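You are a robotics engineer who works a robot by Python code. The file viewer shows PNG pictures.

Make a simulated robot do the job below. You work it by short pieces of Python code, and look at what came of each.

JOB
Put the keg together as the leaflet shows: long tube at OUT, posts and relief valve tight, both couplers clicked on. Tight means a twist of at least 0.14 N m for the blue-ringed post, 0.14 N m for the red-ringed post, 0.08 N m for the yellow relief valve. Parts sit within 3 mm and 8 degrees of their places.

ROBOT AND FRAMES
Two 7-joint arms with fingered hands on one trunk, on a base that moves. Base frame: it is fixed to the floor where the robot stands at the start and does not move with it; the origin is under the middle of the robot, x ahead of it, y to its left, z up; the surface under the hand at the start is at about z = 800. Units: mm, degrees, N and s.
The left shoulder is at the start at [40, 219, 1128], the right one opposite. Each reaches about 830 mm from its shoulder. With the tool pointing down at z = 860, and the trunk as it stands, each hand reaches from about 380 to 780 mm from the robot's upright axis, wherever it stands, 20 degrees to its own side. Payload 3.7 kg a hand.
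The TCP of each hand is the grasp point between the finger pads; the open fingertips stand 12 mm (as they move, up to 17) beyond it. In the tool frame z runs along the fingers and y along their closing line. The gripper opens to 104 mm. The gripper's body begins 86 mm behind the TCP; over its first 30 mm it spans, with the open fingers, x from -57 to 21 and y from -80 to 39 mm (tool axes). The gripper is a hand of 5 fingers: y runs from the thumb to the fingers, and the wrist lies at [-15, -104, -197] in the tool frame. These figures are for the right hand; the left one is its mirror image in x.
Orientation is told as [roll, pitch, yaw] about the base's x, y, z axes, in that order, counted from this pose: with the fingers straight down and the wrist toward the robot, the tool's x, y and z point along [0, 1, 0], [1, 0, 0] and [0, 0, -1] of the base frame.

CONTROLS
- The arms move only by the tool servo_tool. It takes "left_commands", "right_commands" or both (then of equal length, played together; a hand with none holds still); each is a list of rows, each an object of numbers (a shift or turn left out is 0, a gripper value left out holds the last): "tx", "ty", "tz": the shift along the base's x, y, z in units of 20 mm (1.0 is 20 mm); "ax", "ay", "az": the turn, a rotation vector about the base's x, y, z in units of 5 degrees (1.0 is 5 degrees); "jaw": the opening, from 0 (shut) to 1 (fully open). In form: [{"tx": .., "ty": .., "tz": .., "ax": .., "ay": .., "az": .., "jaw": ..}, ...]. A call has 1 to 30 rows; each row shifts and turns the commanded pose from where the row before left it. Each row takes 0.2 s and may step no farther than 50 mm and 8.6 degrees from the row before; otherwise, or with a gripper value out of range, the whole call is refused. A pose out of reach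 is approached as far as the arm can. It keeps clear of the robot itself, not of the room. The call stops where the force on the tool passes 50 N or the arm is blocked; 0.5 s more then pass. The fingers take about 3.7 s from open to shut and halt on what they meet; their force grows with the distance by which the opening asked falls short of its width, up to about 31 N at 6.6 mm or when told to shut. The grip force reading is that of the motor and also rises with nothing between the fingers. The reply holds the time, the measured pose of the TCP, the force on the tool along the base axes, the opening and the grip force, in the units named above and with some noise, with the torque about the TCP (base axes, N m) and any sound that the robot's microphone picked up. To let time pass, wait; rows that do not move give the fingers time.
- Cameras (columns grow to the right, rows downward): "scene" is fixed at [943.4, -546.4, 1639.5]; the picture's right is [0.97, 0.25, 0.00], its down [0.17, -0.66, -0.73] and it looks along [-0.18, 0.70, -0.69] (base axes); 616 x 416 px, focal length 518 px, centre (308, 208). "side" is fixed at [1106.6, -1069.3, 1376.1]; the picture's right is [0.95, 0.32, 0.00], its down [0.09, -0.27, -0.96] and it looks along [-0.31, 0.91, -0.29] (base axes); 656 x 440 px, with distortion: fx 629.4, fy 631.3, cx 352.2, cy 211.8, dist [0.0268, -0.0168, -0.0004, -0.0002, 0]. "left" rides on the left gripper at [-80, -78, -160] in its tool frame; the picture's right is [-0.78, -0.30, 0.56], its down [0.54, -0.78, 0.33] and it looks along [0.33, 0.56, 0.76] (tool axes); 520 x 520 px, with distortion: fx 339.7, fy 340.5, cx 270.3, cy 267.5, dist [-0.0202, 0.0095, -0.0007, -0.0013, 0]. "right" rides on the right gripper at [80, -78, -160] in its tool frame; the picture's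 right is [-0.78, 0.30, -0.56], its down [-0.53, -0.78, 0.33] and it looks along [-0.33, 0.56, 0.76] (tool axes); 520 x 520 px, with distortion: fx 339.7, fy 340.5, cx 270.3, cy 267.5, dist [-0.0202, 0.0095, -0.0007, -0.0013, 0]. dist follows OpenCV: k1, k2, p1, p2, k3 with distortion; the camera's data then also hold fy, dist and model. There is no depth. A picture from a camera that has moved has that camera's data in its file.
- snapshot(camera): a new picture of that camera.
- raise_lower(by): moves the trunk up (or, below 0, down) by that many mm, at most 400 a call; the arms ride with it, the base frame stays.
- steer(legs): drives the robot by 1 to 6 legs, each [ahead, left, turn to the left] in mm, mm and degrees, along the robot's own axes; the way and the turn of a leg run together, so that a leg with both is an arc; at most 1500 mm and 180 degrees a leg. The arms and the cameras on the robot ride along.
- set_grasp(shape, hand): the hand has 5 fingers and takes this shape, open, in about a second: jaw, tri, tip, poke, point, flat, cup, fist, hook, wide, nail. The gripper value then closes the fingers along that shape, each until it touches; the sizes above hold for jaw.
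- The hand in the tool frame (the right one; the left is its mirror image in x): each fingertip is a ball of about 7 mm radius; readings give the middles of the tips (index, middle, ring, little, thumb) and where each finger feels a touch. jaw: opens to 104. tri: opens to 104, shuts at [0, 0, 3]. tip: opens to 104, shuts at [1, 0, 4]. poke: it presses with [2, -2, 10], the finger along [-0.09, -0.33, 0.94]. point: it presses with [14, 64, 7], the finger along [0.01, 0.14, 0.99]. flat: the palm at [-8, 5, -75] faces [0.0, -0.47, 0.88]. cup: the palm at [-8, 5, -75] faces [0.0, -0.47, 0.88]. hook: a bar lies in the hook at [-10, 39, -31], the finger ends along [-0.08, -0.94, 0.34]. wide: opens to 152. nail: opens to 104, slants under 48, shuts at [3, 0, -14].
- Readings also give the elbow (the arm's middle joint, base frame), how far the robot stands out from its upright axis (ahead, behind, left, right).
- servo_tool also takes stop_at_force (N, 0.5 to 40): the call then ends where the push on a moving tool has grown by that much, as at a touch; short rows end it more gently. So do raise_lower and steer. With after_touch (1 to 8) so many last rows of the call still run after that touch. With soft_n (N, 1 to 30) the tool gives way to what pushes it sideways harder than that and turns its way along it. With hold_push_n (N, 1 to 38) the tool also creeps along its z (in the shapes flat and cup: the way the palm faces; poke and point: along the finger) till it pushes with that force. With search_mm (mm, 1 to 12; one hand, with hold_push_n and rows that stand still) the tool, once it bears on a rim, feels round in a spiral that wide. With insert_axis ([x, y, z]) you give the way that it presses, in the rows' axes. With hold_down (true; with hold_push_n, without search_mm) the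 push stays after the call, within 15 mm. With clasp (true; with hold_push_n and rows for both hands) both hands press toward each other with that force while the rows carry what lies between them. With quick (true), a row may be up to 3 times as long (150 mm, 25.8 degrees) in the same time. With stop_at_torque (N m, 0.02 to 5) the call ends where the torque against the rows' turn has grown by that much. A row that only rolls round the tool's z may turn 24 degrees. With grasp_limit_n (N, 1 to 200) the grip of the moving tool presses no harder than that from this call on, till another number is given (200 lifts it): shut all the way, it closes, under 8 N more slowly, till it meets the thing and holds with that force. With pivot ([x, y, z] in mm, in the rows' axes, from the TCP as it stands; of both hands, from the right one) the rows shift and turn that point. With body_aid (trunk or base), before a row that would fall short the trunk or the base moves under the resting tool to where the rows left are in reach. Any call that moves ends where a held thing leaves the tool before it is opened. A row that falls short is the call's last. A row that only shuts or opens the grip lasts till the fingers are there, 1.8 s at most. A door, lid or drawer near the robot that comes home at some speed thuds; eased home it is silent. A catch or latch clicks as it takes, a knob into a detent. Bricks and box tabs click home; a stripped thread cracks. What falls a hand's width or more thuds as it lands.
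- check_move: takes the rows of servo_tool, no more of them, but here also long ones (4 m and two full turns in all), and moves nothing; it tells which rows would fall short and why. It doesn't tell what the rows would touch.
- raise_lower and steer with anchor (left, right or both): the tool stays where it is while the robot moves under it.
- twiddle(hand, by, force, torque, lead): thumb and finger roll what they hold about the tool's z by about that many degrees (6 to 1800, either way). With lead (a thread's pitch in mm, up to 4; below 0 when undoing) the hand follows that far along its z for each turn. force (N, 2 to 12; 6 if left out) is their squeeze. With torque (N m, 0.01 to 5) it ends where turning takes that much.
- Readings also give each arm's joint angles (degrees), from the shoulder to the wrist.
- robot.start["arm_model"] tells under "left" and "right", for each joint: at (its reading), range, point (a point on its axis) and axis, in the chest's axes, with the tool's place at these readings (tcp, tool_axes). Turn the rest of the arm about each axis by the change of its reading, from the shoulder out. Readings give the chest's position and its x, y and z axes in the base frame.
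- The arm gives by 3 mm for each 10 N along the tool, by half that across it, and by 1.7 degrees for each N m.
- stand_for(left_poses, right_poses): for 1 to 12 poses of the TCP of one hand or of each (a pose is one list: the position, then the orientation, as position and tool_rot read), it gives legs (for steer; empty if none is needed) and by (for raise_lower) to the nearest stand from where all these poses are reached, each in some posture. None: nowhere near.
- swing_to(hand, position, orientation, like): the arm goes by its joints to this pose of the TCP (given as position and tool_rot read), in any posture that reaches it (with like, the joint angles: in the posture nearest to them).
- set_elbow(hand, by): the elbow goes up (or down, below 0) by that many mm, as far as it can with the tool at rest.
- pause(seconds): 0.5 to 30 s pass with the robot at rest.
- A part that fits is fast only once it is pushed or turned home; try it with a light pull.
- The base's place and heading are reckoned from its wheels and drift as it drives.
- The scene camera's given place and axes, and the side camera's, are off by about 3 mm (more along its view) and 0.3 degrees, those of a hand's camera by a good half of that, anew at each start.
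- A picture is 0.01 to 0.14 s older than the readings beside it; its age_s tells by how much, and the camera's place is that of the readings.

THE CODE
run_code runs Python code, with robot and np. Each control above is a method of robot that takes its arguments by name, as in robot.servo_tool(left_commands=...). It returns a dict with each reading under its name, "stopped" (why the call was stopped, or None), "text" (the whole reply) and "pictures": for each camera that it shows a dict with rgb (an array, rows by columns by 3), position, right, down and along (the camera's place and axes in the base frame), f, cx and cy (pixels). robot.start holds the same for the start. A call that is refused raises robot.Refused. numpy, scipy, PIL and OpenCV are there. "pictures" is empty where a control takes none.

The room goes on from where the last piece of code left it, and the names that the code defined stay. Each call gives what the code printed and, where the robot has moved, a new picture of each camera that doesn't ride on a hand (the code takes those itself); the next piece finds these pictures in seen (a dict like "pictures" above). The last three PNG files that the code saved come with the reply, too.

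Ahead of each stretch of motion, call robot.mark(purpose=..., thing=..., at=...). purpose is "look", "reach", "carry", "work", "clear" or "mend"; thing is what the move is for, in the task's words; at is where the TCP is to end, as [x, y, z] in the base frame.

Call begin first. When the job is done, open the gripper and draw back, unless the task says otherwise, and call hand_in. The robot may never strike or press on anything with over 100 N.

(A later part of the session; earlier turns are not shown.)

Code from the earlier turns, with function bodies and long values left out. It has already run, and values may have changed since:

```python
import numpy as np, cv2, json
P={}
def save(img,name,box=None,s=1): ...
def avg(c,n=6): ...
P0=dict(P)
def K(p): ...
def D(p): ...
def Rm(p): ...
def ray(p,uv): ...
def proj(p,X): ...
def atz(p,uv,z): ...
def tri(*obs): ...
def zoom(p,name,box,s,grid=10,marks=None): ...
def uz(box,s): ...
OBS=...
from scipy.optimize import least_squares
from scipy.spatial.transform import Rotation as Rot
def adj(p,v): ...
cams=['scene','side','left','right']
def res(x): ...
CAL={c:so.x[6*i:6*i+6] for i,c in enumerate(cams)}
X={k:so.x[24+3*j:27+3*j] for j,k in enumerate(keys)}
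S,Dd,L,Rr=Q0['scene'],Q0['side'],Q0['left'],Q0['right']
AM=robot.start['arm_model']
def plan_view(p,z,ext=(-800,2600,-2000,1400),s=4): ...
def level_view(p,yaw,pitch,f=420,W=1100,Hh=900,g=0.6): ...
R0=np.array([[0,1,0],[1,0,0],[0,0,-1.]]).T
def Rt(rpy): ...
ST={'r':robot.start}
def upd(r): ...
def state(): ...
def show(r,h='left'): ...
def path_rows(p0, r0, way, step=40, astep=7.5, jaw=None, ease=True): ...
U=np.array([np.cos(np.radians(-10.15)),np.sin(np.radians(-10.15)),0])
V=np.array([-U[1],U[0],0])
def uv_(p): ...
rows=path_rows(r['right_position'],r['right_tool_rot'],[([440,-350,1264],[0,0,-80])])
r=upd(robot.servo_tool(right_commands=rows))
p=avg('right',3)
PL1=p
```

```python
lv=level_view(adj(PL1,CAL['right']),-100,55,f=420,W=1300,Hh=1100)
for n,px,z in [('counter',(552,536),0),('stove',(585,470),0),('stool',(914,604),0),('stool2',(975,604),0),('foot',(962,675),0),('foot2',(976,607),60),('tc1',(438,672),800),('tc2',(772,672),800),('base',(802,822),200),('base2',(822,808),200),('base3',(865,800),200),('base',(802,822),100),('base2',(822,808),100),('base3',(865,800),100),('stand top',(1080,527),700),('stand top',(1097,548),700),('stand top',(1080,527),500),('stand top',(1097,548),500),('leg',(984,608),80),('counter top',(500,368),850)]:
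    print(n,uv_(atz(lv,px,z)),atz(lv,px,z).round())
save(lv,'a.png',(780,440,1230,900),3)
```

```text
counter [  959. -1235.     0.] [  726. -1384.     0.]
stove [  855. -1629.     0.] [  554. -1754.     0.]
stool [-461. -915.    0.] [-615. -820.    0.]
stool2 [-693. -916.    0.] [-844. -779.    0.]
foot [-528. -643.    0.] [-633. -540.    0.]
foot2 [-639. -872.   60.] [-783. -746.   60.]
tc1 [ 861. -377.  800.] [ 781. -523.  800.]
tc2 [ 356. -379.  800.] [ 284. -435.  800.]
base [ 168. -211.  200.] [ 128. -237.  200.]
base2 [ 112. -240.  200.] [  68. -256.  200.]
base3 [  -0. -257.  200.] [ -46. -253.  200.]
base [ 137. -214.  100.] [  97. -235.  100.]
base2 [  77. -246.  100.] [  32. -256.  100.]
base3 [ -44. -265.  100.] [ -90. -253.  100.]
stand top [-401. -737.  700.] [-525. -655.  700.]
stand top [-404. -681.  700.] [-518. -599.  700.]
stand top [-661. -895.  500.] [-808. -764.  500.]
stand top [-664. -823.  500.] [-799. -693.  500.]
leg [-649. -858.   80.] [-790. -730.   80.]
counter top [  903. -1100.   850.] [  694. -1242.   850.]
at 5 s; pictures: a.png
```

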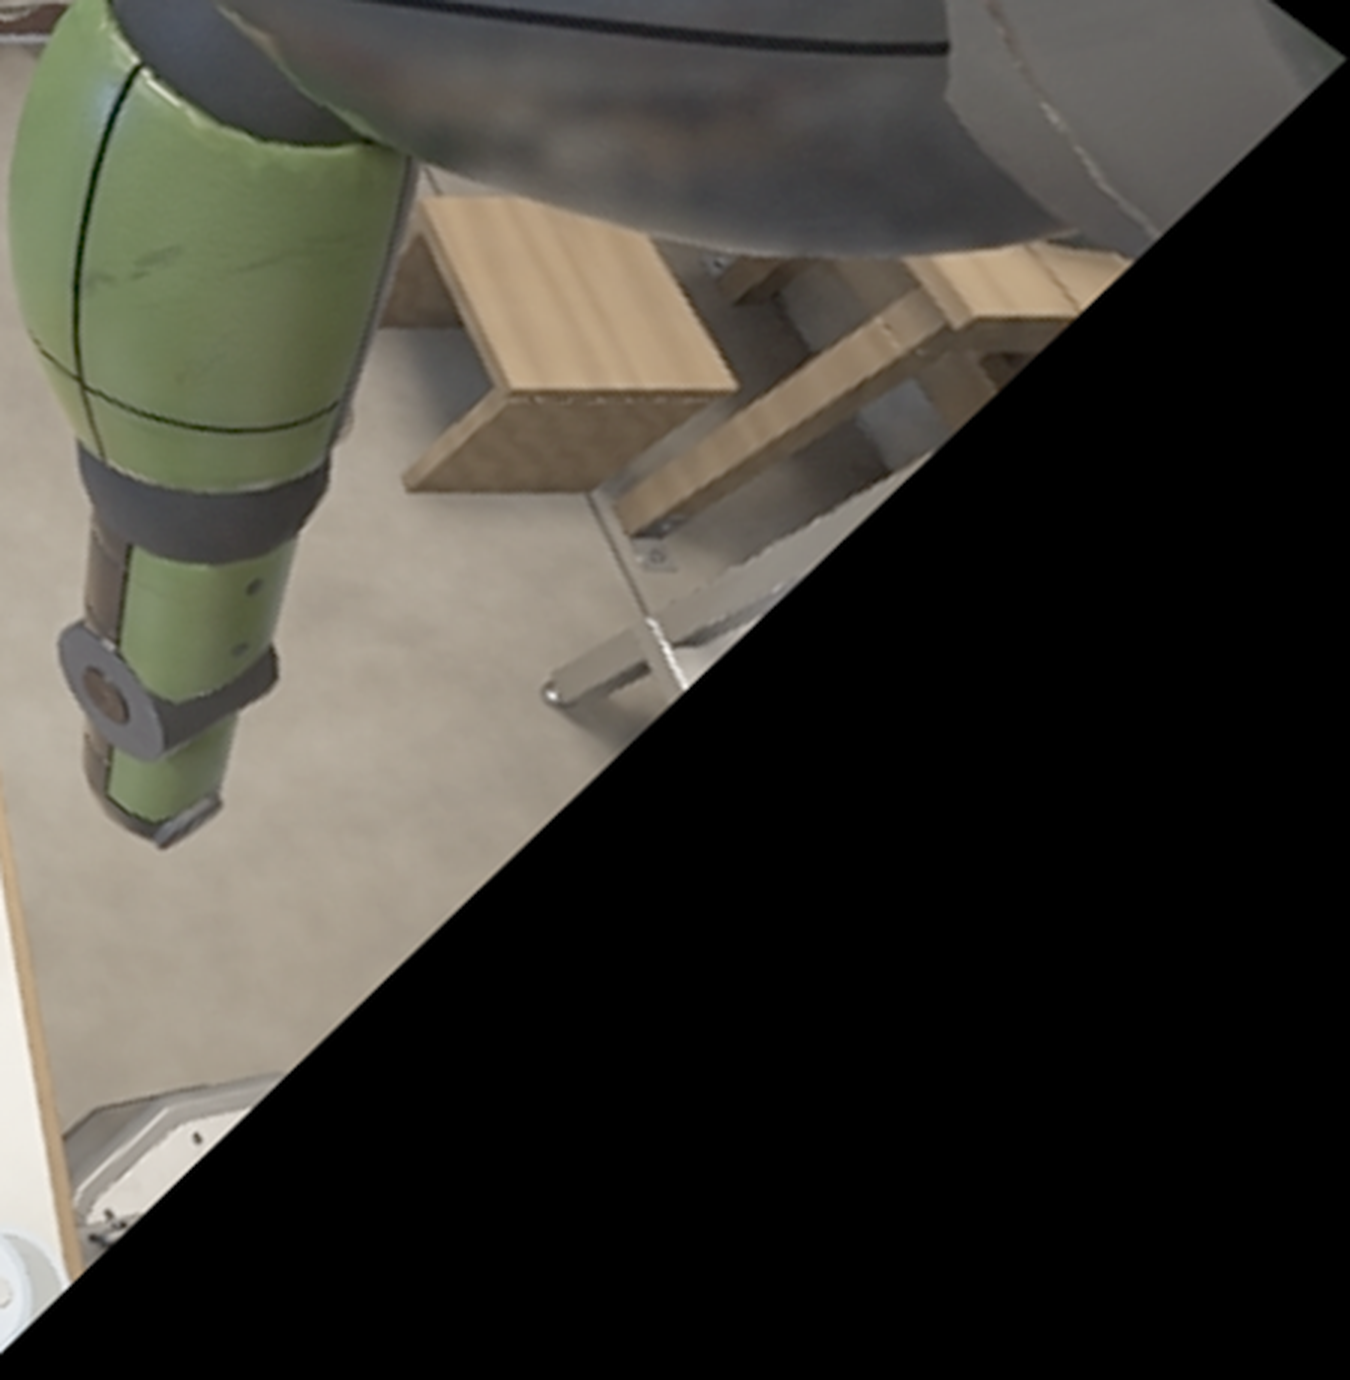

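```python
def fk(h,q):
    m=AM[h]; R=np.eye(3);t=np.zeros(3);pts=[]
    for i in range(7):
        a=np.array(m['axis'][i]);a=a/np.linalg.norm(a);p=np.array(m['point'][i])
        pts.append(R@p+t)
        Ri=Rot.from_rotvec(a*np.radians(q[i]-m['at'][i])).as_matrix()
        t=t+R@(p-Ri@p);R=R@Ri
    return R@np.array(m['tcp'])+t,R@np.array(m['tool_axes']).T,np.array(pts)
r=ST['r']
for h in ['left','right']:
    p,R,pts=fk(h,r[h+'_joint angles']);C=np.array(r['chest axes']).T
    print(C@p+r['chest position'],r[h+'_position'],Rot.from_matrix(C@R@R0.T).as_euler('xyz',degrees=True),C@pts[3]+r['chest position'],r[h+'_elbow'])
def ik(h,p,R,q0,wl=1.0):
    rg=np.array(AM[h]['range']);mid=rg.mean(1);hw=(rg[:,1]-rg[:,0])/2
    def f(q):
        pp,RR,_=fk(h,q)
        return np.r_[pp-p,np.degrees(Rot.from_matrix(RR@R.T).as_rotvec())*3,wl*((q-mid)/hw)**4,0.003*(q-q0)]
    s=least_squares(f,np.clip(q0,rg[:,0]+.1,rg[:,1]-.1),bounds=(rg[:,0],rg[:,1]),max_nfev=60)
    return s.x,np.linalg.norm(s.fun[:6])
q0=np.array(r['left_joint angles'])
for stand in [(1220,230),(1260,230)]:
  print(stand)
  for n,z in [('short',845),('long',1010),('long',1220),('pop2',838),('red',825),('grey',845),('IN',1030),('OUT',1030),('OUT',1230)]:
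    w=uv_(X[n]);p=np.array([stand[0]-w[0],stand[1]-w[1],z-1227])
    for yaw in [-60,-20,20]:
        q,e=ik('left',p,Rt([0,0,yaw]),q0);print(n,z,yaw,q.round(),round(e,1),fk('left',q)[2][3].round())
```

```text
[ 526.44321658  218.31708718 1249.32755194] [529.2, 217.8, 1247.4] [-0.0331835  -0.12204181 -0.08493743] [ 296.151571    407.42677217 1245.96315151] [295.1, 405.8, 1249.5]
[ 435.69357742 -348.8980496  1267.18381039] [437.4, -348.8, 1266.1] [ 5.67146480e-02 -1.65199925e-01 -7.96740814e+01] [ 177.42820196 -431.94429817 1419.29576948] [177.0, -432.1, 1420.5]
(1220, 230)
short 845 -60 [ 51.  31. -49.  61.  80. -62. -49.] 0.0 [ 262.  372. -165.]
short 845 -20 [ 44.  35. -51.  81.  45. -56.  15.] 0.0 [ 234.  390. -182.]
short 845 20 [ 56.  33. -72.  83.  27. -72.  74.] 0.0 [ 270.  377. -148.]
long 1010 -60 [ 70.  45. -57.  69.  94. -74. -43.] 0.0 [264. 430. -71.]
long 1010 -20 [ 58.  46. -45.  89.  60. -73.  10.] 0.0 [ 241.  437. -109.]
long 1010 20 [ 72.  45. -67.  94.  44. -84.  64.] 0.0 [264. 432. -66.]
long 1220 -60 [103.  40. -74.  55. 109. -88. -39.] 0.0 [285. 409.  64.]
long 1220 -20 [102.  47. -72.  78.  85. -81.  12.] 0.0 [263. 437.  54.]
long 1220 20 [113.  42. -90.  83.  73. -89.  59.] 0.0 [265. 418.  99.]
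pop2 838 -60 [ 57.  21. -65.  62.  77. -52. -32.] 0.0 [ 295.  318. -157.]
pop2 838 -20 [ 55.  23. -70.  77.  37. -56.  36.] 0.0 [ 285.  327. -166.]
pop2 838 20 [ 61.  15. -80.  74.  25. -77.  84.] 0.0 [ 311.  282. -149.]
red 825 -60 [ 44.  37. -68. 102.  55. -51.  -2.] 0.0 [ 225.  397. -185.]
red 825 -20 [ 43.  34. -74. 110.  20. -68.  56.] 0.0 [ 228.  380. -196.]
red 825 20 [ 60.  23. -96. 106.  23. -93. 109.] 0.0 [ 297.  324. -150.]
grey 845 -60 [ 37.  54. -51.  96.  81. -54. -35.] 0.0 [ 168.  465. -153.]
grey 845 -20 [ 35.  56. -57. 110.  39. -53.  34.] 0.0 [ 156.  473. -149.]
grey 845 20 [ 49.  50. -76. 113.  22. -79.  88.] 0.0 [ 206.  450. -139.]
IN 1030 -60 [ 78.  16. -74.  89.  72. -66.  10.] 0.0 [342. 289. -57.]
IN 1030 -20 [ 88.  12. -88.  95.  55. -76.  67.] 0.0 [352. 266.  -8.]
IN 1030 20 [ 101.   -2. -103.   85.   67.  -89.  109.] 0.0 [349. 190.  57.]
OUT 1030 -60 [ 85.  -8. -83.  64.  74. -59.  13.] 0.0 [348. 155. -22.]
OUT 1030 -20 [ 89. -14. -89.  67.  55. -74.  65.] 0.0 [340. 123.  -4.]
OUT 1030 20 [ 90. -23. -90.  57.  53. -92.  99.] 16.3 [321.  77.  -0.]
OUT 1230 -60 [110. -13. -80.  48.  99. -70.   4.] 0.0 [321. 128. 111.]
OUT 1230 -20 [117. -18. -87.  51.  85. -78.  52.] 0.0 [301. 103. 135.]
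OUT 1230 20 [119. -23. -90.  49.  80. -93.  89.] 25.9 [285.  77. 140.]
(1260, 230)
short 845 -60 [ 57.  23. -47.  43.  80. -64. -59.] 0.0 [ 295.  329. -149.]
short 845 -20 [ 50.  30. -52.  68.  49. -53.   8.] 0.0 [ 262.  365. -171.]
short 845 20 [ 57.  27. -68.  71.  27. -68.  68.] 0.0 [ 285.  348. -151.]
long 1010 -60 [ 74.  36. -57.  52.  93. -76. -51.] 0.0 [296. 393. -62.]
long 1010 -20 [ 64.  41. -49.  77.  61. -70.   5.] 0.0 [268. 415. -97.]
long 1010 20 [ 72.  39. -65.  83.  43. -81.  58.] 0.0 [284. 407. -70.]
long 1220 -60 [104.  29. -71.  33. 105. -91. -50.] 0.0 [314. 356.  76.]
long 1220 -20 [103.  40. -75.  65.  86. -79.   5.] 0.0 [284. 409.  64.]
long 1220 20 [111.  36. -89.  71.  72. -86.  53.] 0.0 [287. 391.  96.]
pop2 838 -60 [ 61.  14. -64.  43.  83. -53. -44.] 0.0 [ 316.  276. -141.]
pop2 838 -20 [ 58.  18. -69.  64.  42. -51.  29.] 0.0 [ 302.  299. -155.]
pop2 838 20 [ 62.  10. -78.  60.  26. -72.  78.] 0.0 [ 318.  254. -144.]
red 825 -60 [ 46.  33. -66.  93.  60. -52. -10.] 0.0 [ 240.  378. -186.]
red 825 -20 [ 45.  31. -73. 102.  24. -65.  52.] 0.0 [ 242.  368. -192.]
red 825 20 [ 59.  22. -92.  98.  23. -89. 102.] 0.0 [ 297.  317. -154.]
grey 845 -60 [ 40.  47. -49.  85.  82. -58. -40.] 0.0 [ 195.  441. -163.]
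grey 845 -20 [ 42.  52. -61. 101.  44. -51.  30.] 0.0 [ 184.  460. -146.]
grey 845 20 [ 51.  46. -75. 104.  24. -76.  83.] 0.0 [ 223.  435. -141.]
IN 1030 -60 [ 79.  13. -72.  77.  75. -65.   2.] 0.0 [346. 270. -55.]
IN 1030 -20 [ 86.  10. -85.  86.  55. -74.  59.] 0.0 [352. 255. -20.]
IN 1030 20 [  97.   -3. -100.   76.   63.  -88.  100.] 0.0 [351. 185.  37.]
OUT 1030 -60 [ 86. -12. -83.  50.  81. -57.   2.] 0.0 [343. 132. -17.]
OUT 1030 -20 [ 88. -17. -87.  55.  57. -69.  57.] 0.0 [335. 109.  -7.]
OUT 1030 20 [ 89. -23. -90.  51.  52. -86.  94.] 23.4 [321.  77.  -1.]
OUT 1230 -60 [111. -22. -79.  25. 102. -72. -10.] 0.1 [305.  83. 106.]
OUT 1230 -20 [116. -23. -90.  36.  88. -75.  42.] 0.6 [293.  77. 125.]
OUT 1230 20 [116. -23. -90.  44.  77. -88.  84.] 35.0 [291.  77. 128.]
at 5 s; pictures: none, as the robot has not moved
```

```python
def room2base(u,v,h): 
    p=u*U+v*V; return np.array([p[0],p[1],h-10.15])
def leg(a,b):
    th=np.radians(a[2]);d=np.array([[np.cos(th),np.sin(th)],[-np.sin(th),np.cos(th)]])@(np.array(b[:2])-a[:2])
    w=np.radians((b[2]-a[2]+180)%360-180)
    if abs(w)>1e-6:
        Vm=np.array([[np.sin(w),-(1-np.cos(w))],[1-np.cos(w),np.sin(w)]])/w; d=np.linalg.solve(Vm,d)
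    return [float(d[0]),float(d[1]),float(np.degrees(w))]
W=[np.array(r['robot x, y, heading']),room2base(-40,-450,15),room2base(450,-805,90)]
legs=[leg(W[i],W[i+1]) for i in range(2)];print(legs)
robot.mark(purpose='reach',thing='keg and its parts, on the far side of the bench',at=[688,-30,1247])
r=upd(robot.steer(legs=legs));print(r['text'],W[-1])
p=avg('right',2);save(level_view(p,-20,50,f=360,W=1000,Hh=900),'a.png')
p=avg('left',3);PL2=p;save(p,'b.png',s=2)
```

```text
[[-138.02399321618375, -429.88328588680406, 4.849999999999994], [17.903800816903626, -650.2968725200739, 75.0]]
time_s: 11.9
left_position: [179.3, -327.0, 1248.3]
left_tool_rot: [0.0, 0.0, 79.5]
left_ft_force: [-0.7, 0.0, 0.4]
left_ft_torque: [-0.02, -0.04, 0.0]
left_finger_gap: 103.6
left_grasp_force: 0.0
left_shape: jaw
left_fingertips: [[-5.5, 57.5, 3.2], [10.8, 59.1, 2.8], [28.0, 60.3, -0.4], [43.0, 57.1, -18.7], [-0.1, -58.8, 2.3]]
left_joint angles: [91.2, 39.0, -47.6, 95.6, 63.3, -108.5, 41.8]
left_elbow: [-48.8, -520.0, 1247.8]
right_position: [721.1, -518.1, 1266.6]
right_tool_rot: [0.0, -0.1, -0.1]
right_ft_force: [-0.1, 0.2, -0.1]
right_ft_torque: [0.02, 0.0, 0.01]
right_finger_gap: 103.5
right_grasp_force: 0.1
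right_shape: jaw
right_fingertips: [[5.5, 58.8, 3.6], [-11.0, 58.8, 4.1], [-27.2, 58.8, 0.6], [-43.1, 57.5, -19.5], [-0.5, -58.8, 2.8]]
right_joint angles: [147.3, 45.1, -124.2, 97.4, -86.0, 114.0, -67.2]
right_elbow: [757.5, -789.6, 1420.8]
trunk travel left (down, up): [-465.0, 6.0]
robot x, y, heading: [299.4, -888.2, 79.5]
stands out: [605.0, 293.0, 488.0, 510.0]
chest position: [299.6, -883.8, 1227.7]
chest axes: [[0.1813, 0.9834, -0.0023], [-0.9834, 0.1813, -0.0006], [-0.0001, 0.0024, 1.0]]
cut short: leg 2 [ 301.09562671 -871.70317401   79.85      ]
at 12 s; pictures: scene, side, a.png, b.png
```

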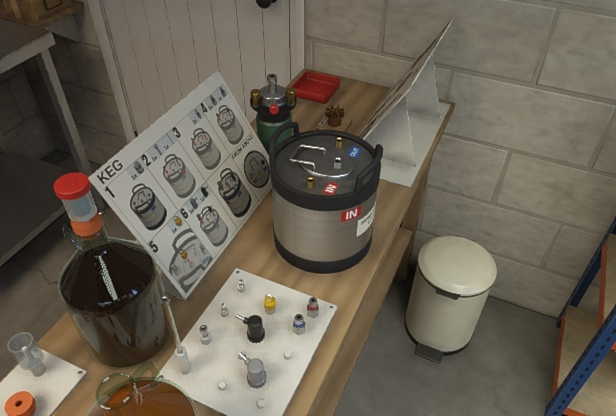

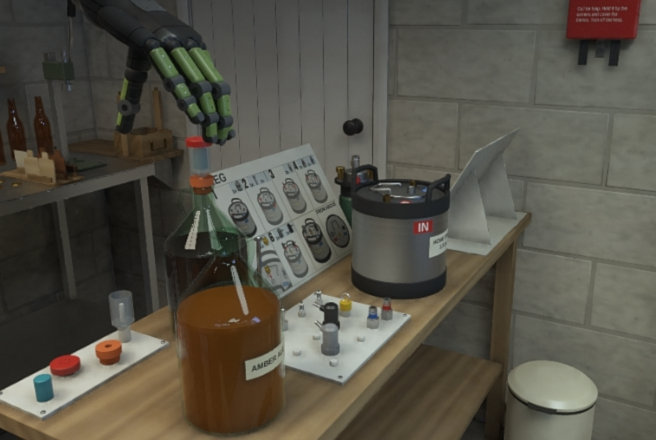

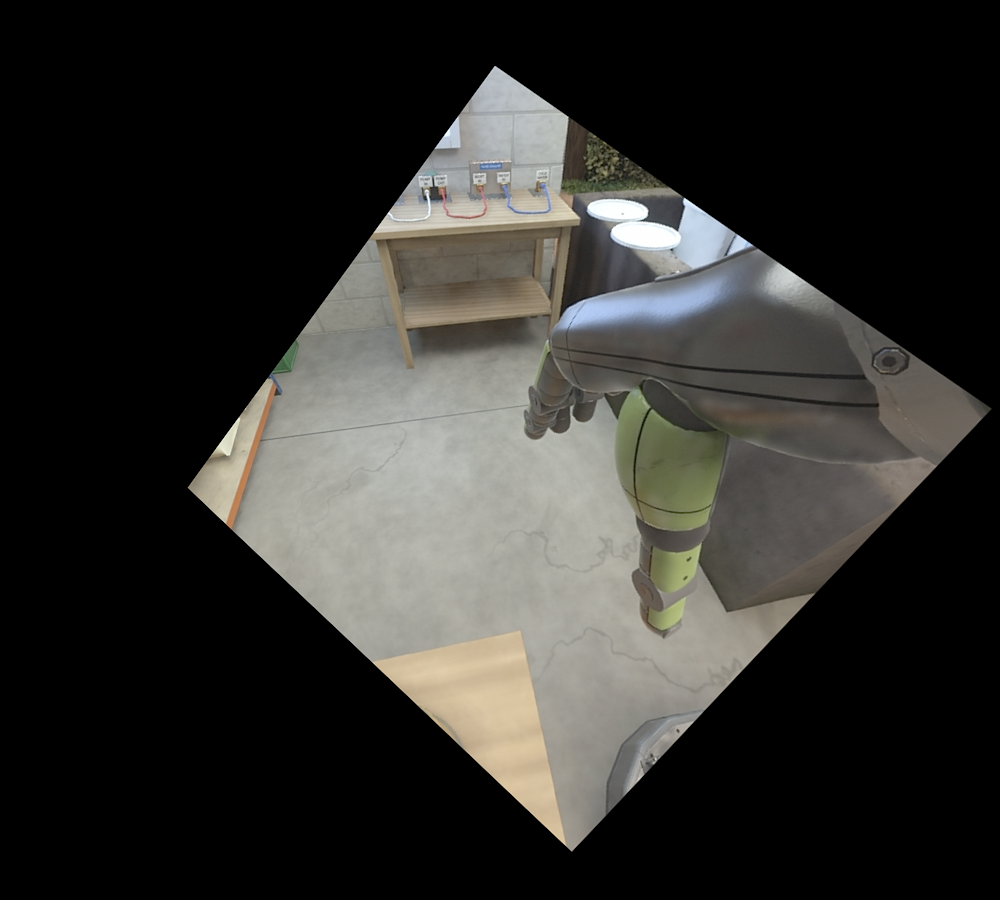

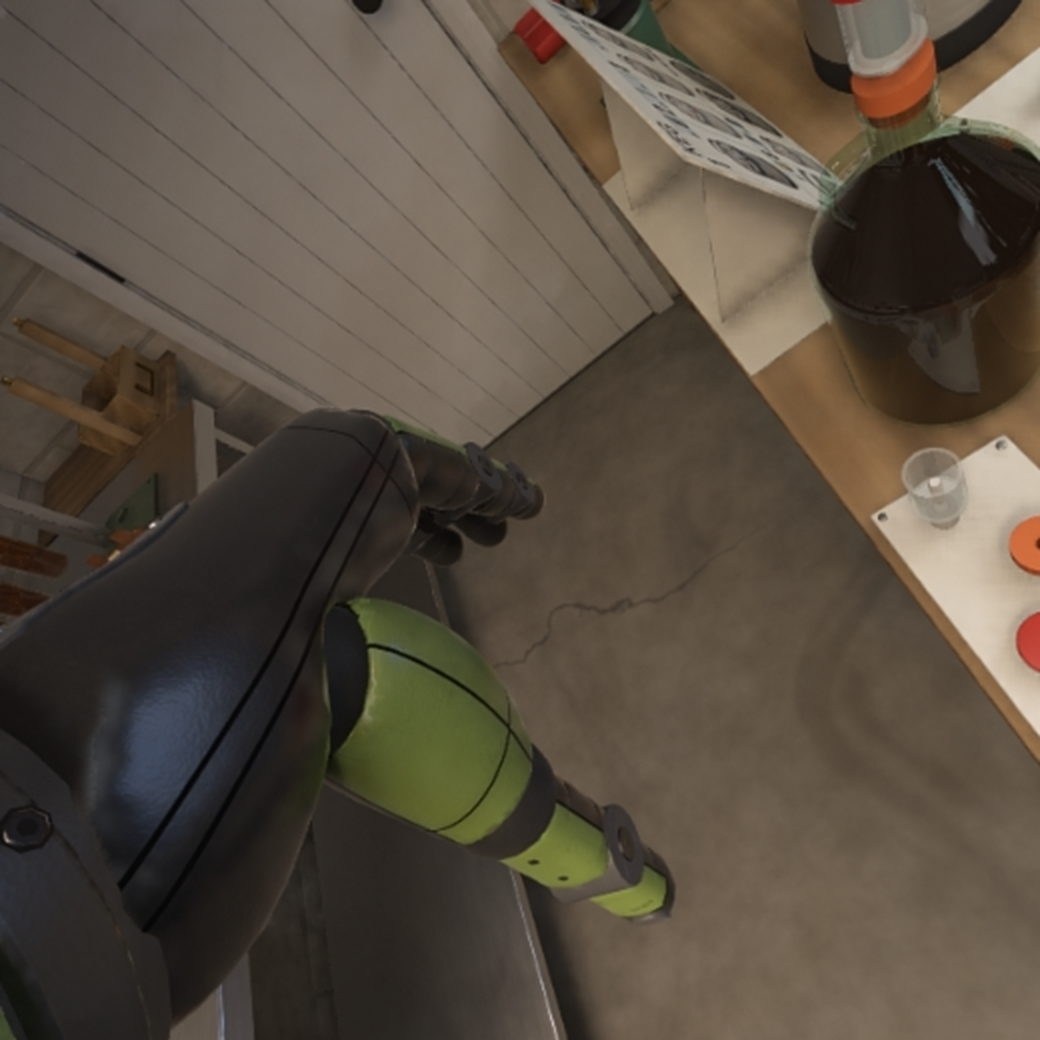

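```python
print(r['stopped'])
p=avg('right',1);lv=level_view(adj(p,CAL['right']),-20,50,f=360,W=1000,Hh=900)
e1=uv_(atz(lv,(521,632),800));print('corner',e1,'counter',uv_(atz(lv,(728,611),0)))
assert np.linalg.norm(e1[:2]-[861,-377])<30
W=[np.array(r['robot x, y, heading']),room2base(830,-805,100),room2base(1275,-330,175),room2base(1225,310,180)]
legs=[leg(W[i],W[i+1]) for i in range(3)];print(legs)
robot.mark(purpose='reach',thing='keg and its parts, on the far side of the bench',at=[700,-30,1247])
r=upd(robot.steer(legs=legs));print(r['text'],W[-1])
A1=avg('left',5);save(A1,'a.png',s=2)
B1=avg('right',3);save(B1,'b.png',s=2)
```

```text
None
corner [ 849. -376.  800.] counter [  964. -1232.     0.]
[[-15.400739804784061, -379.32623345861845, 10.349999999999994], [-7.722739404062002, -699.7431646845217, 75.0], [77.89353302253049, -637.4121303149576, 5.0]]
time_s: 22.0
left_position: [713.4, -45.8, 1246.3]
left_tool_rot: [0.0, 0.1, 170.2]
left_ft_force: [-0.3, 0.0, -0.7]
left_ft_torque: [0.02, 0.01, 0.0]
left_finger_gap: 103.6
left_grasp_force: 0.0
left_shape: jaw
left_fingertips: [[-5.5, 57.5, 3.2], [10.8, 59.1, 2.8], [28.0, 60.3, -0.4], [43.0, 57.1, -18.7], [-0.1, -58.8, 2.3]]
left_joint angles: [91.2, 39.0, -47.6, 95.6, 63.3, -108.5, 41.8]
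left_elbow: [909.4, -271.5, 1249.9]
right_position: [899.7, 497.2, 1266.7]
right_tool_rot: [-0.1, -0.2, 90.5]
right_ft_force: [-0.5, -0.5, -0.5]
right_ft_torque: [0.03, -0.05, -0.01]
right_finger_gap: 103.5
right_grasp_force: 0.2
right_shape: jaw
right_fingertips: [[5.5, 58.8, 3.6], [-11.0, 58.8, 4.1], [-27.2, 58.8, 0.6], [-43.1, 57.5, -19.5], [-0.5, -58.8, 2.8]]
right_joint angles: [147.3, 45.1, -124.2, 97.4, -86.0, 114.0, -67.2]
right_elbow: [1172.2, 536.1, 1418.4]
trunk travel left (down, up): [-465.0, 6.0]
robot x, y, heading: [1269.4, 80.4, 169.9]
stands out: [605.0, 293.0, 488.0, 510.0]
chest position: [1268.7, 80.2, 1227.7]
chest axes: [[-0.9854, 0.1702, -0.0022], [-0.1702, -0.9854, -0.0008], [-0.0023, -0.0004, 1.0]]
cut short: leg 2 [1260.45846486   89.27182295  169.85      ]
at 22 s; pictures: scene, side, a.png, b.png
```

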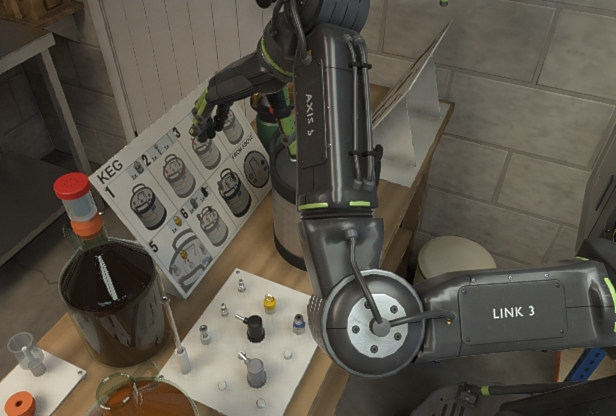

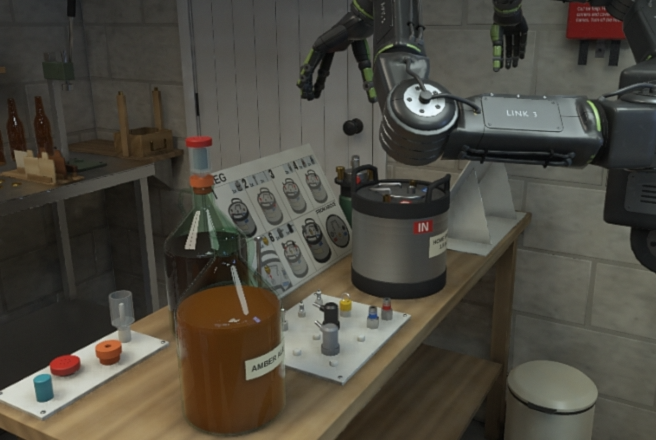

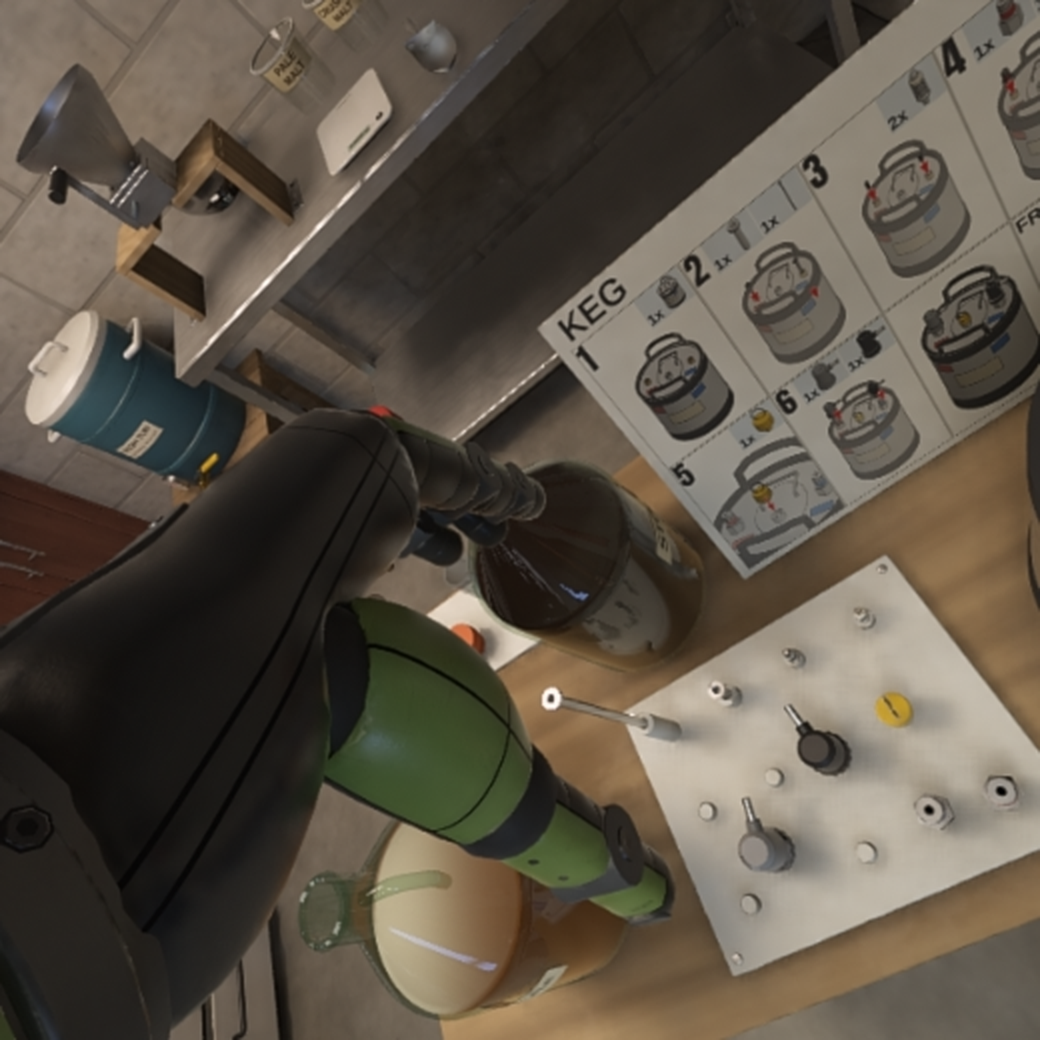

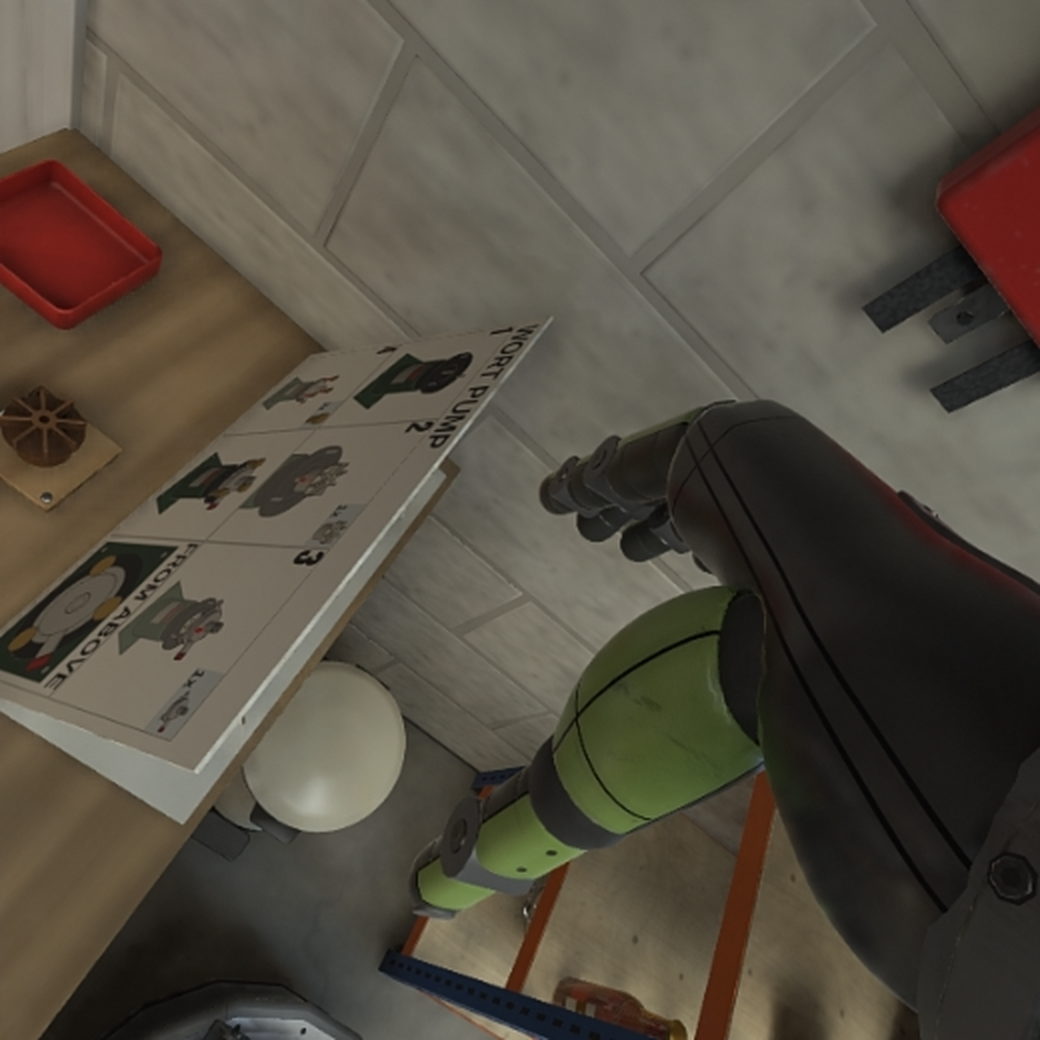

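```python
print({k:v for k,v in seen['scene'].items() if k!='rgb'})
print({k:v for k,v in A1.items() if k!='rgb'})
A1c=adj(A1,CAL['left'])
ks=['red','blue','long','short','pop1','pop2','yel','black','grey','s1','s3','c1','c3','k1','k2','k3']
zoom(A1,'a.png',(260,265,520,495),5,marks=proj(A1c,[X[k] for k in ks]))
```

```text
{'position': array([ 943.4, -546.3, 1639.5]), 'right': array([0.9678, 0.2516, 0.    ]), 'down': array([ 0.1726, -0.6641, -0.7275]), 'along': array([-0.183 ,  0.704 , -0.6862]), 'f': 517.9, 'cx': 308.0, 'cy': 208.0, 'age_s': 0.045}
{'position': array([ 805.2,   18.9, 1409. ]), 'right': array([ 0.4258,  0.7138, -0.5561]), 'down': array([ 0.6741, -0.6602, -0.3312]), 'along': array([-0.6036, -0.2338, -0.7623]), 'f': 339.7, 'cx': 270.3, 'cy': 267.5, 'fy': 340.5, 'dist': array([-0.0202,  0.0095, -0.0007, -0.0013,  0.    ]), 'model': 'radial', 'age_s': 0.025}
at 22 s; pictures: a.png
```

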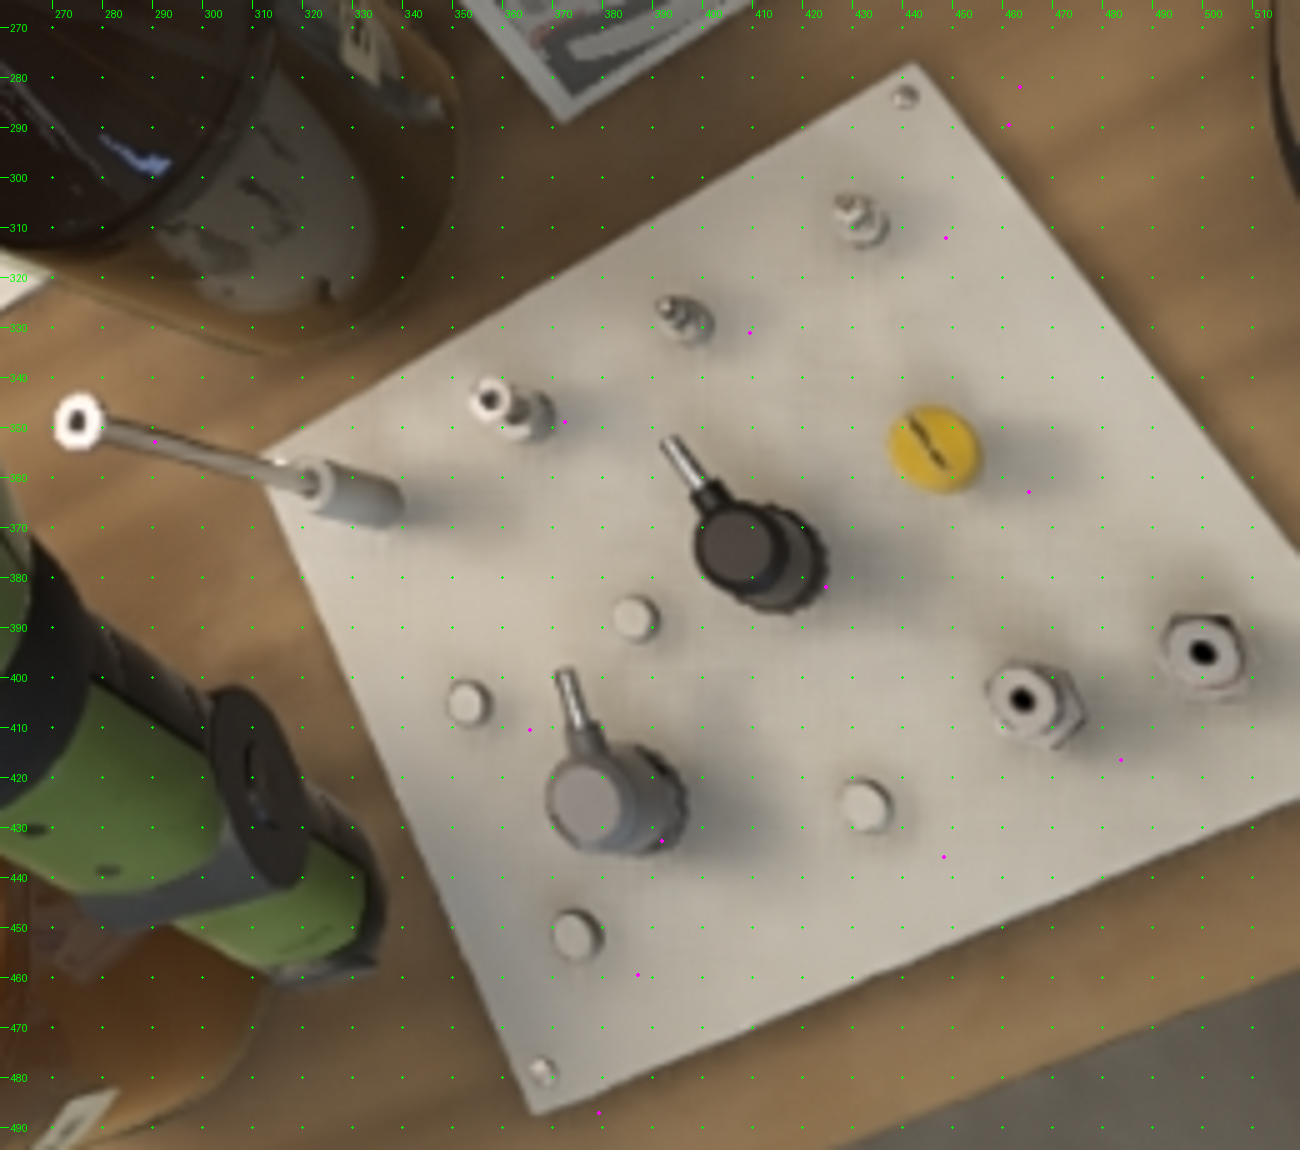

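```python
PICS={c+'0':(P0[c],c,0) for c in cams}
OB=[(c+'0',k,np.array(uv),0.4) for k,o in OBS.items() for c,uv in o.items()]
def addobs(name,p,cam,d,f=None,s=0.4):
    PICS[name]=(p,cam,1)
    global OB
    OB=[o for o in OB if not(o[0]==name and o[1] in d)]
    for k,uv in d.items(): OB.append((name,k,np.array(f(*uv) if f else uv,float),s))
addobs('A1',A1,'left',dict(red=(1203,652),blue=(1022,699),long=(77,421),short=(490,400),pop1=(666,307),pop2=(843,207),yel=(931,446),black=(737,547),grey=(585,802),s1=(905,96),s3=(542,1072),c1=(914,61),c3=(533,1117),k1=(863,804),k2=(574,933),k3=(465,703),holder=(308,482)),uz((260,265),5))
def drift(p,d):
    q=dict(p);Rz=Rot.from_euler('z',d[2],degrees=True).as_matrix();c0=np.array([750,50,0.])
    q['position']=Rz@(p['position']-c0)+c0+np.array([d[0],d[1],0])
    for k in ['right','down','along']: q[k]=Rz@p[k]
    return q
DR=np.zeros(3);QP={}
def ba(verbose=True):
    global DR
    names=list(PICS);ks=sorted({o[1] for o in OB});n0=27+6*len(names)
    for k in ks:
        if k not in X: X[k]=tri(*[(adj(PICS[o[0]][0],CAL[PICS[o[0]][1]]),o[2]) for o in OB if o[1]==k])[0]
    grp={n:[o for o in OB if o[0]==n] for n in names}
    def cams_(x):
        Q={}
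        for i,n in enumerate(names):
            p,c,e=PICS[n];j=cams.index(c);q=adj(p,x[6*j:6*j+6]+x[27+6*i:33+6*i])
            Q[n]=drift(q,x[24:27]) if (e==0 or j<2) else q
        return Q
    def res(x):
        Q=cams_(x);r=[];Xs=x[n0:].reshape(-1,3)
        for n in names:
            g=grp[n]
            if g: r.append(((proj(Q[n],Xs[[ks.index(o[1]) for o in g]])-np.array([o[2] for o in g]))/np.array([[o[3]] for o in g])).ravel())
        for i in range(4): r.append(x[6*i:6*i+6]/np.array([2,2,3.5,.2,.2,.2])/(1 if i<2 else .55))
        r.append((x[27:n0].reshape(-1,6)/np.array([.3,.3,.3,.05,.05,.05])).ravel())
        return np.concatenate(r)
    x0=np.r_[np.concatenate([CAL[c] for c in cams]),DR,np.zeros(6*len(names)),np.concatenate([X[k] for k in ks])]
    so=least_squares(res,x0,max_nfev=15);so=least_squares(res,so.x,loss='soft_l1',max_nfev=25)
    for i,c in enumerate(cams): CAL[c]=so.x[6*i:6*i+6]
    DR=so.x[24:27];QP.update(cams_(so.x))
    for j,k in enumerate(ks): X[k]=so.x[n0+3*j:n0+3*j+3]
    print('cost',round(so.cost,1),len(OB),'drift',DR.round(2),{c:CAL[c].round(2).tolist() for c in cams})
    if verbose:
        for k in ks:
            if verbose is True or k in verbose: print(k,X[k].round(1),{o[0]:(proj(QP[o[0]],X[k])-o[2]).round(1).tolist() for o in OB if o[1]==k})
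ba()
```

```text
cost 23.9 93 drift [-26.85 -12.52   2.24] {'scene': [0.05, 0.38, 1.48, -0.11, -0.19, 0.18], 'side': [-0.94, 0.85, 1.08, 0.22, -0.04, -0.04], 'left': [-0.77, 0.41, 0.27, 0.11, 0.02, 0.07], 'right': [1.11, 0.04, 0.62, 0.04, -0.16, 0.02]}
IN [ 732.   159.3 1018.3] {'scene0': [-0.1, 0.2], 'side0': [-0.1, -0.0], 'left0': [-0.2, -0.0]}
OUT [ 751.2  298.8 1017.3] {'scene0': [-0.1, 0.4], 'side0': [0.1, -0.5], 'left0': [-0.0, 0.1]}
PRV [ 767.4  226.  1022.2] {'scene0': [-0.1, 0.3], 'side0': [-0.2, 0.1], 'left0': [-0.4, -0.1]}
black [694.4 -59.3 855.7] {'scene0': [-0.3, 0.1], 'side0': [0.2, -0.0], 'right0': [0.2, -0.1], 'A1': [0.1, -0.3]}
blue [766.4 -24.4 846.7] {'scene0': [0.2, -0.2], 'side0': [0.1, 0.1], 'right0': [-0.1, 0.1], 'left0': [-0.0, -0.0], 'A1': [-0.2, 0.0]}
c1 [594.9  81.6 805.7] {'scene0': [-0.3, 0.1], 'left0': [-0.0, -0.1], 'A1': [0.1, -0.1]}
c2 [822.9  49.6 805.1] {'scene0': [-0.0, -0.6], 'side0': [0.1, 0.1], 'left0': [-0.1, 0.1], 'right0': [0.2, 0.2]}
c3 [ 784.3 -227.   805.7] {'side0': [-0.4, 0.0], 'right0': [0.1, -0.2], 'A1': [0.2, 0.0]}
grey [ 727.2 -141.5  856.5] {'scene0': [-0.4, 0.7], 'side0': [0.0, -0.2], 'right0': [0.2, -0.2], 'A1': [0.5, -0.3]}
holder [ 601.1 -161.3  867.3] {'scene0': [0.3, -0.2], 'right0': [-0.1, 0.2], 'A1': [-0.2, 0.2]}
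inl1 [ 763.3  180.5 1003.8] {'scene0': [-0.0, 0.0], 'left0': [-0.0, -0.0]}
inl2 [ 783.2  177.9 1004.7] {'scene0': [-0.1, 0.2], 'left0': [-0.1, -0.0]}
inl4 [ 759.3  146.2 1003.3] {'scene0': [0.0, -0.0], 'left0': [0.0, 0.0]}
k1 [763.9 -83.  811.9] {'scene0': [0.0, 0.1], 'side0': [-0.0, -0.2], 'right0': [-0.1, 0.0], 'left0': [-0.0, 0.1], 'A1': [-0.1, 0.2]}
k2 [ 750.  -181.7  812.7] {'scene0': [0.1, -0.5], 'side0': [-0.3, 0.1], 'right0': [-0.0, 0.2], 'A1': [0.1, 0.3]}
k3 [ 675.5 -171.7  813. ] {'scene0': [-0.1, 0.3], 'side0': [0.2, -0.3], 'right0': [-0.0, 0.1], 'A1': [0.1, -0.1]}
long [ 601.3 -161.3 1011.3] {'scene0': [-0.3, 0.1], 'right0': [-0.0, -0.1], 'A1': [0.1, 0.0]}
outl [ 776.2  270.6 1002. ] {'scene0': [0.2, -0.3], 'left0': [0.2, 0.0]}
outl2 [ 796.2  267.6 1002.5] {'scene0': [0.1, -0.2], 'left0': [0.1, 0.0]}
pop1 [618.9 -32.4 838.6] {'scene0': [-0.1, -0.4], 'side0': [0.3, 0.7], 'right0': [0.1, -0.1], 'A1': [-0.2, -0.2]}
pop2 [628.6  31.3 837. ] {'scene0': [0.0, -0.1], 'side0': [0.3, 0.0], 'left0': [0.8, -0.0], 'A1': [0.3, -0.1]}
red [780.3  19.5 847. ] {'scene0': [0.2, -0.2], 'side0': [-0.1, 0.2], 'right0': [-0.0, -0.2], 'left0': [-0.1, 0.1], 'A1': [-0.4, 0.2]}
s1 [603.3  70.9 808. ] {'scene0': [0.1, -0.2], 'left0': [0.1, 0.1], 'A1': [0.0, 0.1]}
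s2 [811.8  42.  807.1] {'scene0': [0.2, -0.2], 'side0': [0.0, 0.0], 'left0': [0.2, 0.1]}
s3 [ 775.6 -216.3  808.2] {'side0': [-0.0, 0.0], 'right0': [-0.1, -0.1], 'A1': [-0.1, 0.1]}
s4 [ 567.5 -187.2  808.6] {'scene0': [0.1, -0.1], 'right0': [0.0, 0.1]}
short [610.1 -96.9 847. ] {'scene0': [0.1, 0.1], 'right0': [0.0, -0.1], 'A1': [-0.0, -0.2]}
yel [699.7   1.8 836.5] {'scene0': [0.1, 0.5], 'side0': [-0.1, -0.1], 'right0': [-0.3, 0.1], 'left0': [-0.3, -0.2], 'A1': [-0.2, 0.1]}
at 22 s; pictures: none, as the robot has not moved
```

```python
YF=169.85+DR[2];F=np.array([np.cos(np.radians(YF)),np.sin(np.radians(YF)),0]);LF=np.array([-F[1],F[0],0]);Z=np.array([0,0,1.])
KC=(X['IN']+X['OUT'])/2*[1,1,0]
def loc(p): p=np.array(p)-KC; return np.array([p@F,p@LF,p@Z]).T
def glo(f,l,z): return KC+f*F+l*LF+z*Z
def camtool(p,r,h):
    R=Rt(r[h+'_tool_rot']);return dict(position=R.T@(p['position']-r[h+'_position']),right=R.T@p['right'],down=R.T@p['down'],along=R.T@p['along'])
CT={h:camtool(P0[h],robot.start,h) for h in ['left','right']};print(CT)
def simcam(h,pos,rpy):
    R=Rt(rpy);q=dict(P0[h]);q['position']=R@CT[h]['position']+pos
    for k in ['right','down','along']: q[k]=R@CT[h][k]
    return q
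def tochest(pos,rpy):
    r=ST['r'];C=np.array(r['chest axes']).T;return C.T@(np.array(pos)-r['chest position']),C.T@Rt(rpy)
def handpts(h,pos,rpy):
    s=1 if h=='right' else -1
    pts=np.array([[0,60,5],[0,-60,5],[-43,57,-19],[0,30,-80],[-15,-104,-197],[80,-78,-160],[-15,-50,-130]])*[s,1,1]
    return pts@Rt(rpy).T+pos
LP=np.vstack([handpts('left',X['OUT']+[0,0,dz],[0,0,YF+y]) for dz in range(0,240,30) for y in [-40,-20,0]]+[handpts('left',X['OUT']+[0,0,20],[0,0,YF+y]) for y in [-70,-55,20,35]])
def old2new(p): return drift(dict(position=np.array(p,float),right=Z,down=Z,along=Z),DR)['position']
print('leaflet2 corner',loc(atz(adj(B1,CAL['right']),(98,386),1059)),'co2',loc(old2new([581.7,511.3,1023])),'robot',loc(r['chest position']))
tg=np.array([X[k]+[0,0,dz] for k in ['IN','OUT','PRV'] for dz in [-15,55]])
rng=np.random.default_rng(0);cand=[]
for i in range(60000):
    l=np.array([rng.uniform(-50,200),rng.uniform(-400,-180),rng.uniform(1075,1200)]);pos=glo(*l)
    rpy=[rng.uniform(-30,30),rng.uniform(-35,5),YF+rng.uniform(20,85)]
    c=simcam('right',pos,rpy);cl=loc(c['position'])
    if cl[0]<-25 or cl[0]>90: continue
    cc=(tg-c['position'])@np.array([c['right'],c['down'],c['along']]).T;uv=cc[:,:2]/cc[:,2:]*340+[270,267]
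    if (uv<25).any() or (uv>495).any() or ((uv[:,0]>195)&(uv[:,1]>370)).any() or ((uv[:,0]>250)&(uv[:,1]>185)).any(): continue
    hp=handpts('right',pos,rpy);d=np.linalg.norm(hp[:,None]-LP[None],axis=2).min()
    if d<125 or hp[:,2].min()<1075 or hp[4:,2].min()<1160: continue
    cand.append((np.linalg.norm(c['position']-X['PRV']),l,rpy,cl,d,uv))
cand.sort(key=lambda c:c[0]);print(len(cand))
for c in cand[:60:3]:
    q,e=ik('right',*tochest(glo(*c[1]),c[2]),np.array(robot.start['right_joint angles']))
    print(round(c[0]),c[1].round(),(np.array(c[2])-[0,0,YF]).round(),c[3].round(),round(c[4]),q.round(),round(e,1),c[5][[0,2]].round().tolist())
```

```text
{'left': {'position': array([ -79.8       ,  -76.88000853, -160.36606339]), 'right': array([-0.7756    , -0.2967281 ,  0.55711874]), 'down': array([ 0.5355    , -0.77662199,  0.33185597]), 'along': array([0.3342    , 0.55572944, 0.76123123])}, 'right': {'position': array([  81.1       ,  -78.88000549, -160.36257274]), 'right': array([-0.7764    ,  0.29592915, -0.55651734]), 'down': array([-0.5344    , -0.77722146,  0.33215701]), 'along': array([-0.3342    ,  0.55523014,  0.7616321 ])}}
leaflet2 corner [ -86.22891369 -248.56443378 1059.        ] co2 [ 238.90749486 -232.12516187 1023.        ] robot [-542.53045826   74.88453273 1227.7       ]
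2272
409 [ 132. -235. 1125.] [10. -4. 67.] [  49. -299. 1291.] 130 [ 121.   44. -132.   85.  -90.   22. -172.] 150.8 [[88.0, 98.0], [63.0, 194.0]]
415 [ 113. -256. 1100.] [21. -2. 59.] [  55. -319. 1276.] 132 [  92.   50.  -83.   75.  -90.   57. -172.] 145.5 [[86.0, 109.0], [84.0, 202.0]]
422 [  96. -265. 1087.] [26. -4. 58.] [  46. -340. 1262.] 127 [  83.   51.  -70.   75.  -90.   63. -172.] 148.1 [[109.0, 119.0], [110.0, 202.0]]
424 [  92. -269. 1090.] [23. -7. 58.] [  30. -348. 1259.] 129 [  85.   54.  -74.   79.  -90.   58. -172.] 146.6 [[107.0, 124.0], [106.0, 205.0]]
426 [ 126. -236. 1116.] [ 22. -12.  64.] [  62. -332. 1275.] 128 [  89.   50.  -79.   78.  -90.   50. -172.] 160.6 [[100.0, 164.0], [83.0, 245.0]]
427 [  45. -267. 1124.] [28. -1. 40.] [ -14. -322. 1303.] 126 [  73.   50.  -44.   72.  -90.   82. -172.] 84.3 [[74.0, 160.0], [115.0, 243.0]]
428 [ 146. -224. 1144.] [16. -8. 67.] [  73. -305. 1307.] 136 [ 104.   47. -100.   78.  -90.   41. -172.] 160.6 [[80.0, 151.0], [54.0, 241.0]]
430 [ 123. -236. 1170.] [ 9. -3. 62.] [  34. -288. 1337.] 127 [ 113.   48. -107.   82.  -90.   44. -172.] 140.7 [[71.0, 121.0], [57.0, 222.0]]
431 [ 121. -257. 1113.] [13. -8. 72.] [  49. -342. 1274.] 130 [ 127.   44. -147.   90.  -94.    6. -172.] 168.4 [[134.0, 109.0], [106.0, 186.0]]
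433 [ 108. -268. 1142.] [ -2. -15.  72.] [ -12. -353. 1273.] 131 [ 100.   25. -147.    6. -164.  -90.  -92.] 20.6 [[96.0, 100.0], [68.0, 176.0]]
434 [ 139. -232. 1141.] [ 18. -17.  64.] [  58. -335. 1287.] 137 [  95.   52.  -87.   80.  -90.   40. -172.] 157.5 [[70.0, 188.0], [47.0, 270.0]]
435 [ 170. -249. 1113.] [  2. -13.  83.] [  81. -353. 1254.] 155 [  97.   21. -147.    7. -164.  -82.  -99.] 74.7 [[116.0, 87.0], [60.0, 146.0]]
436 [ 119. -243. 1125.] [ 21. -28.  62.] [  31. -370. 1247.] 129 [  85.   57.  -78.   85.  -90.   35. -172.] 159.1 [[79.0, 218.0], [61.0, 287.0]]
437 [ 131. -250. 1121.] [  8. -16.  78.] [  48. -357. 1263.] 128 [  99.   23. -147.    8. -164.  -89.  -91.] 58.1 [[128.0, 134.0], [91.0, 199.0]]
437 [  92. -278. 1111.] [ 16. -27.  56.] [ -19. -384. 1232.] 143 [ 111.   63. -120.   92.  -90.   12. -172.] 139.0 [[58.0, 179.0], [57.0, 246.0]]
438 [ 126. -247. 1130.] [ 20. -22.  61.] [  39. -359. 1266.] 139 [  89.   55.  -80.   82.  -90.   39. -172.] 154.3 [[68.0, 197.0], [51.0, 273.0]]
439 [ 115. -246. 1140.] [27.  3. 55.] [  78. -303. 1324.] 134 [  86.   43.  -61.   63.  -90.   76. -172.] 137.0 [[91.0, 153.0], [100.0, 246.0]]
441 [ 110. -262. 1177.] [-0. -5. 67.] [  -2. -316. 1329.] 132 [ 135.   45. -147.   92.  -94.   13. -172.] 137.7 [[84.0, 86.0], [61.0, 179.0]]
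442 [ 137. -239. 1134.] [ 13. -22.  74.] [  57. -359. 1267.] 130 [  98.   24. -142.    8. -162.  -88.  -86.] 64.1 [[103.0, 180.0], [67.0, 247.0]]
442 [ 154. -212. 1158.] [ 19. -24.  69.] [  79. -338. 1289.] 132 [  94.   51.  -86.   80.  -90.   35. -172.] 173.5 [[75.0, 224.0], [36.0, 302.0]]
at 22 s; pictures: none, as the robot has not moved
```

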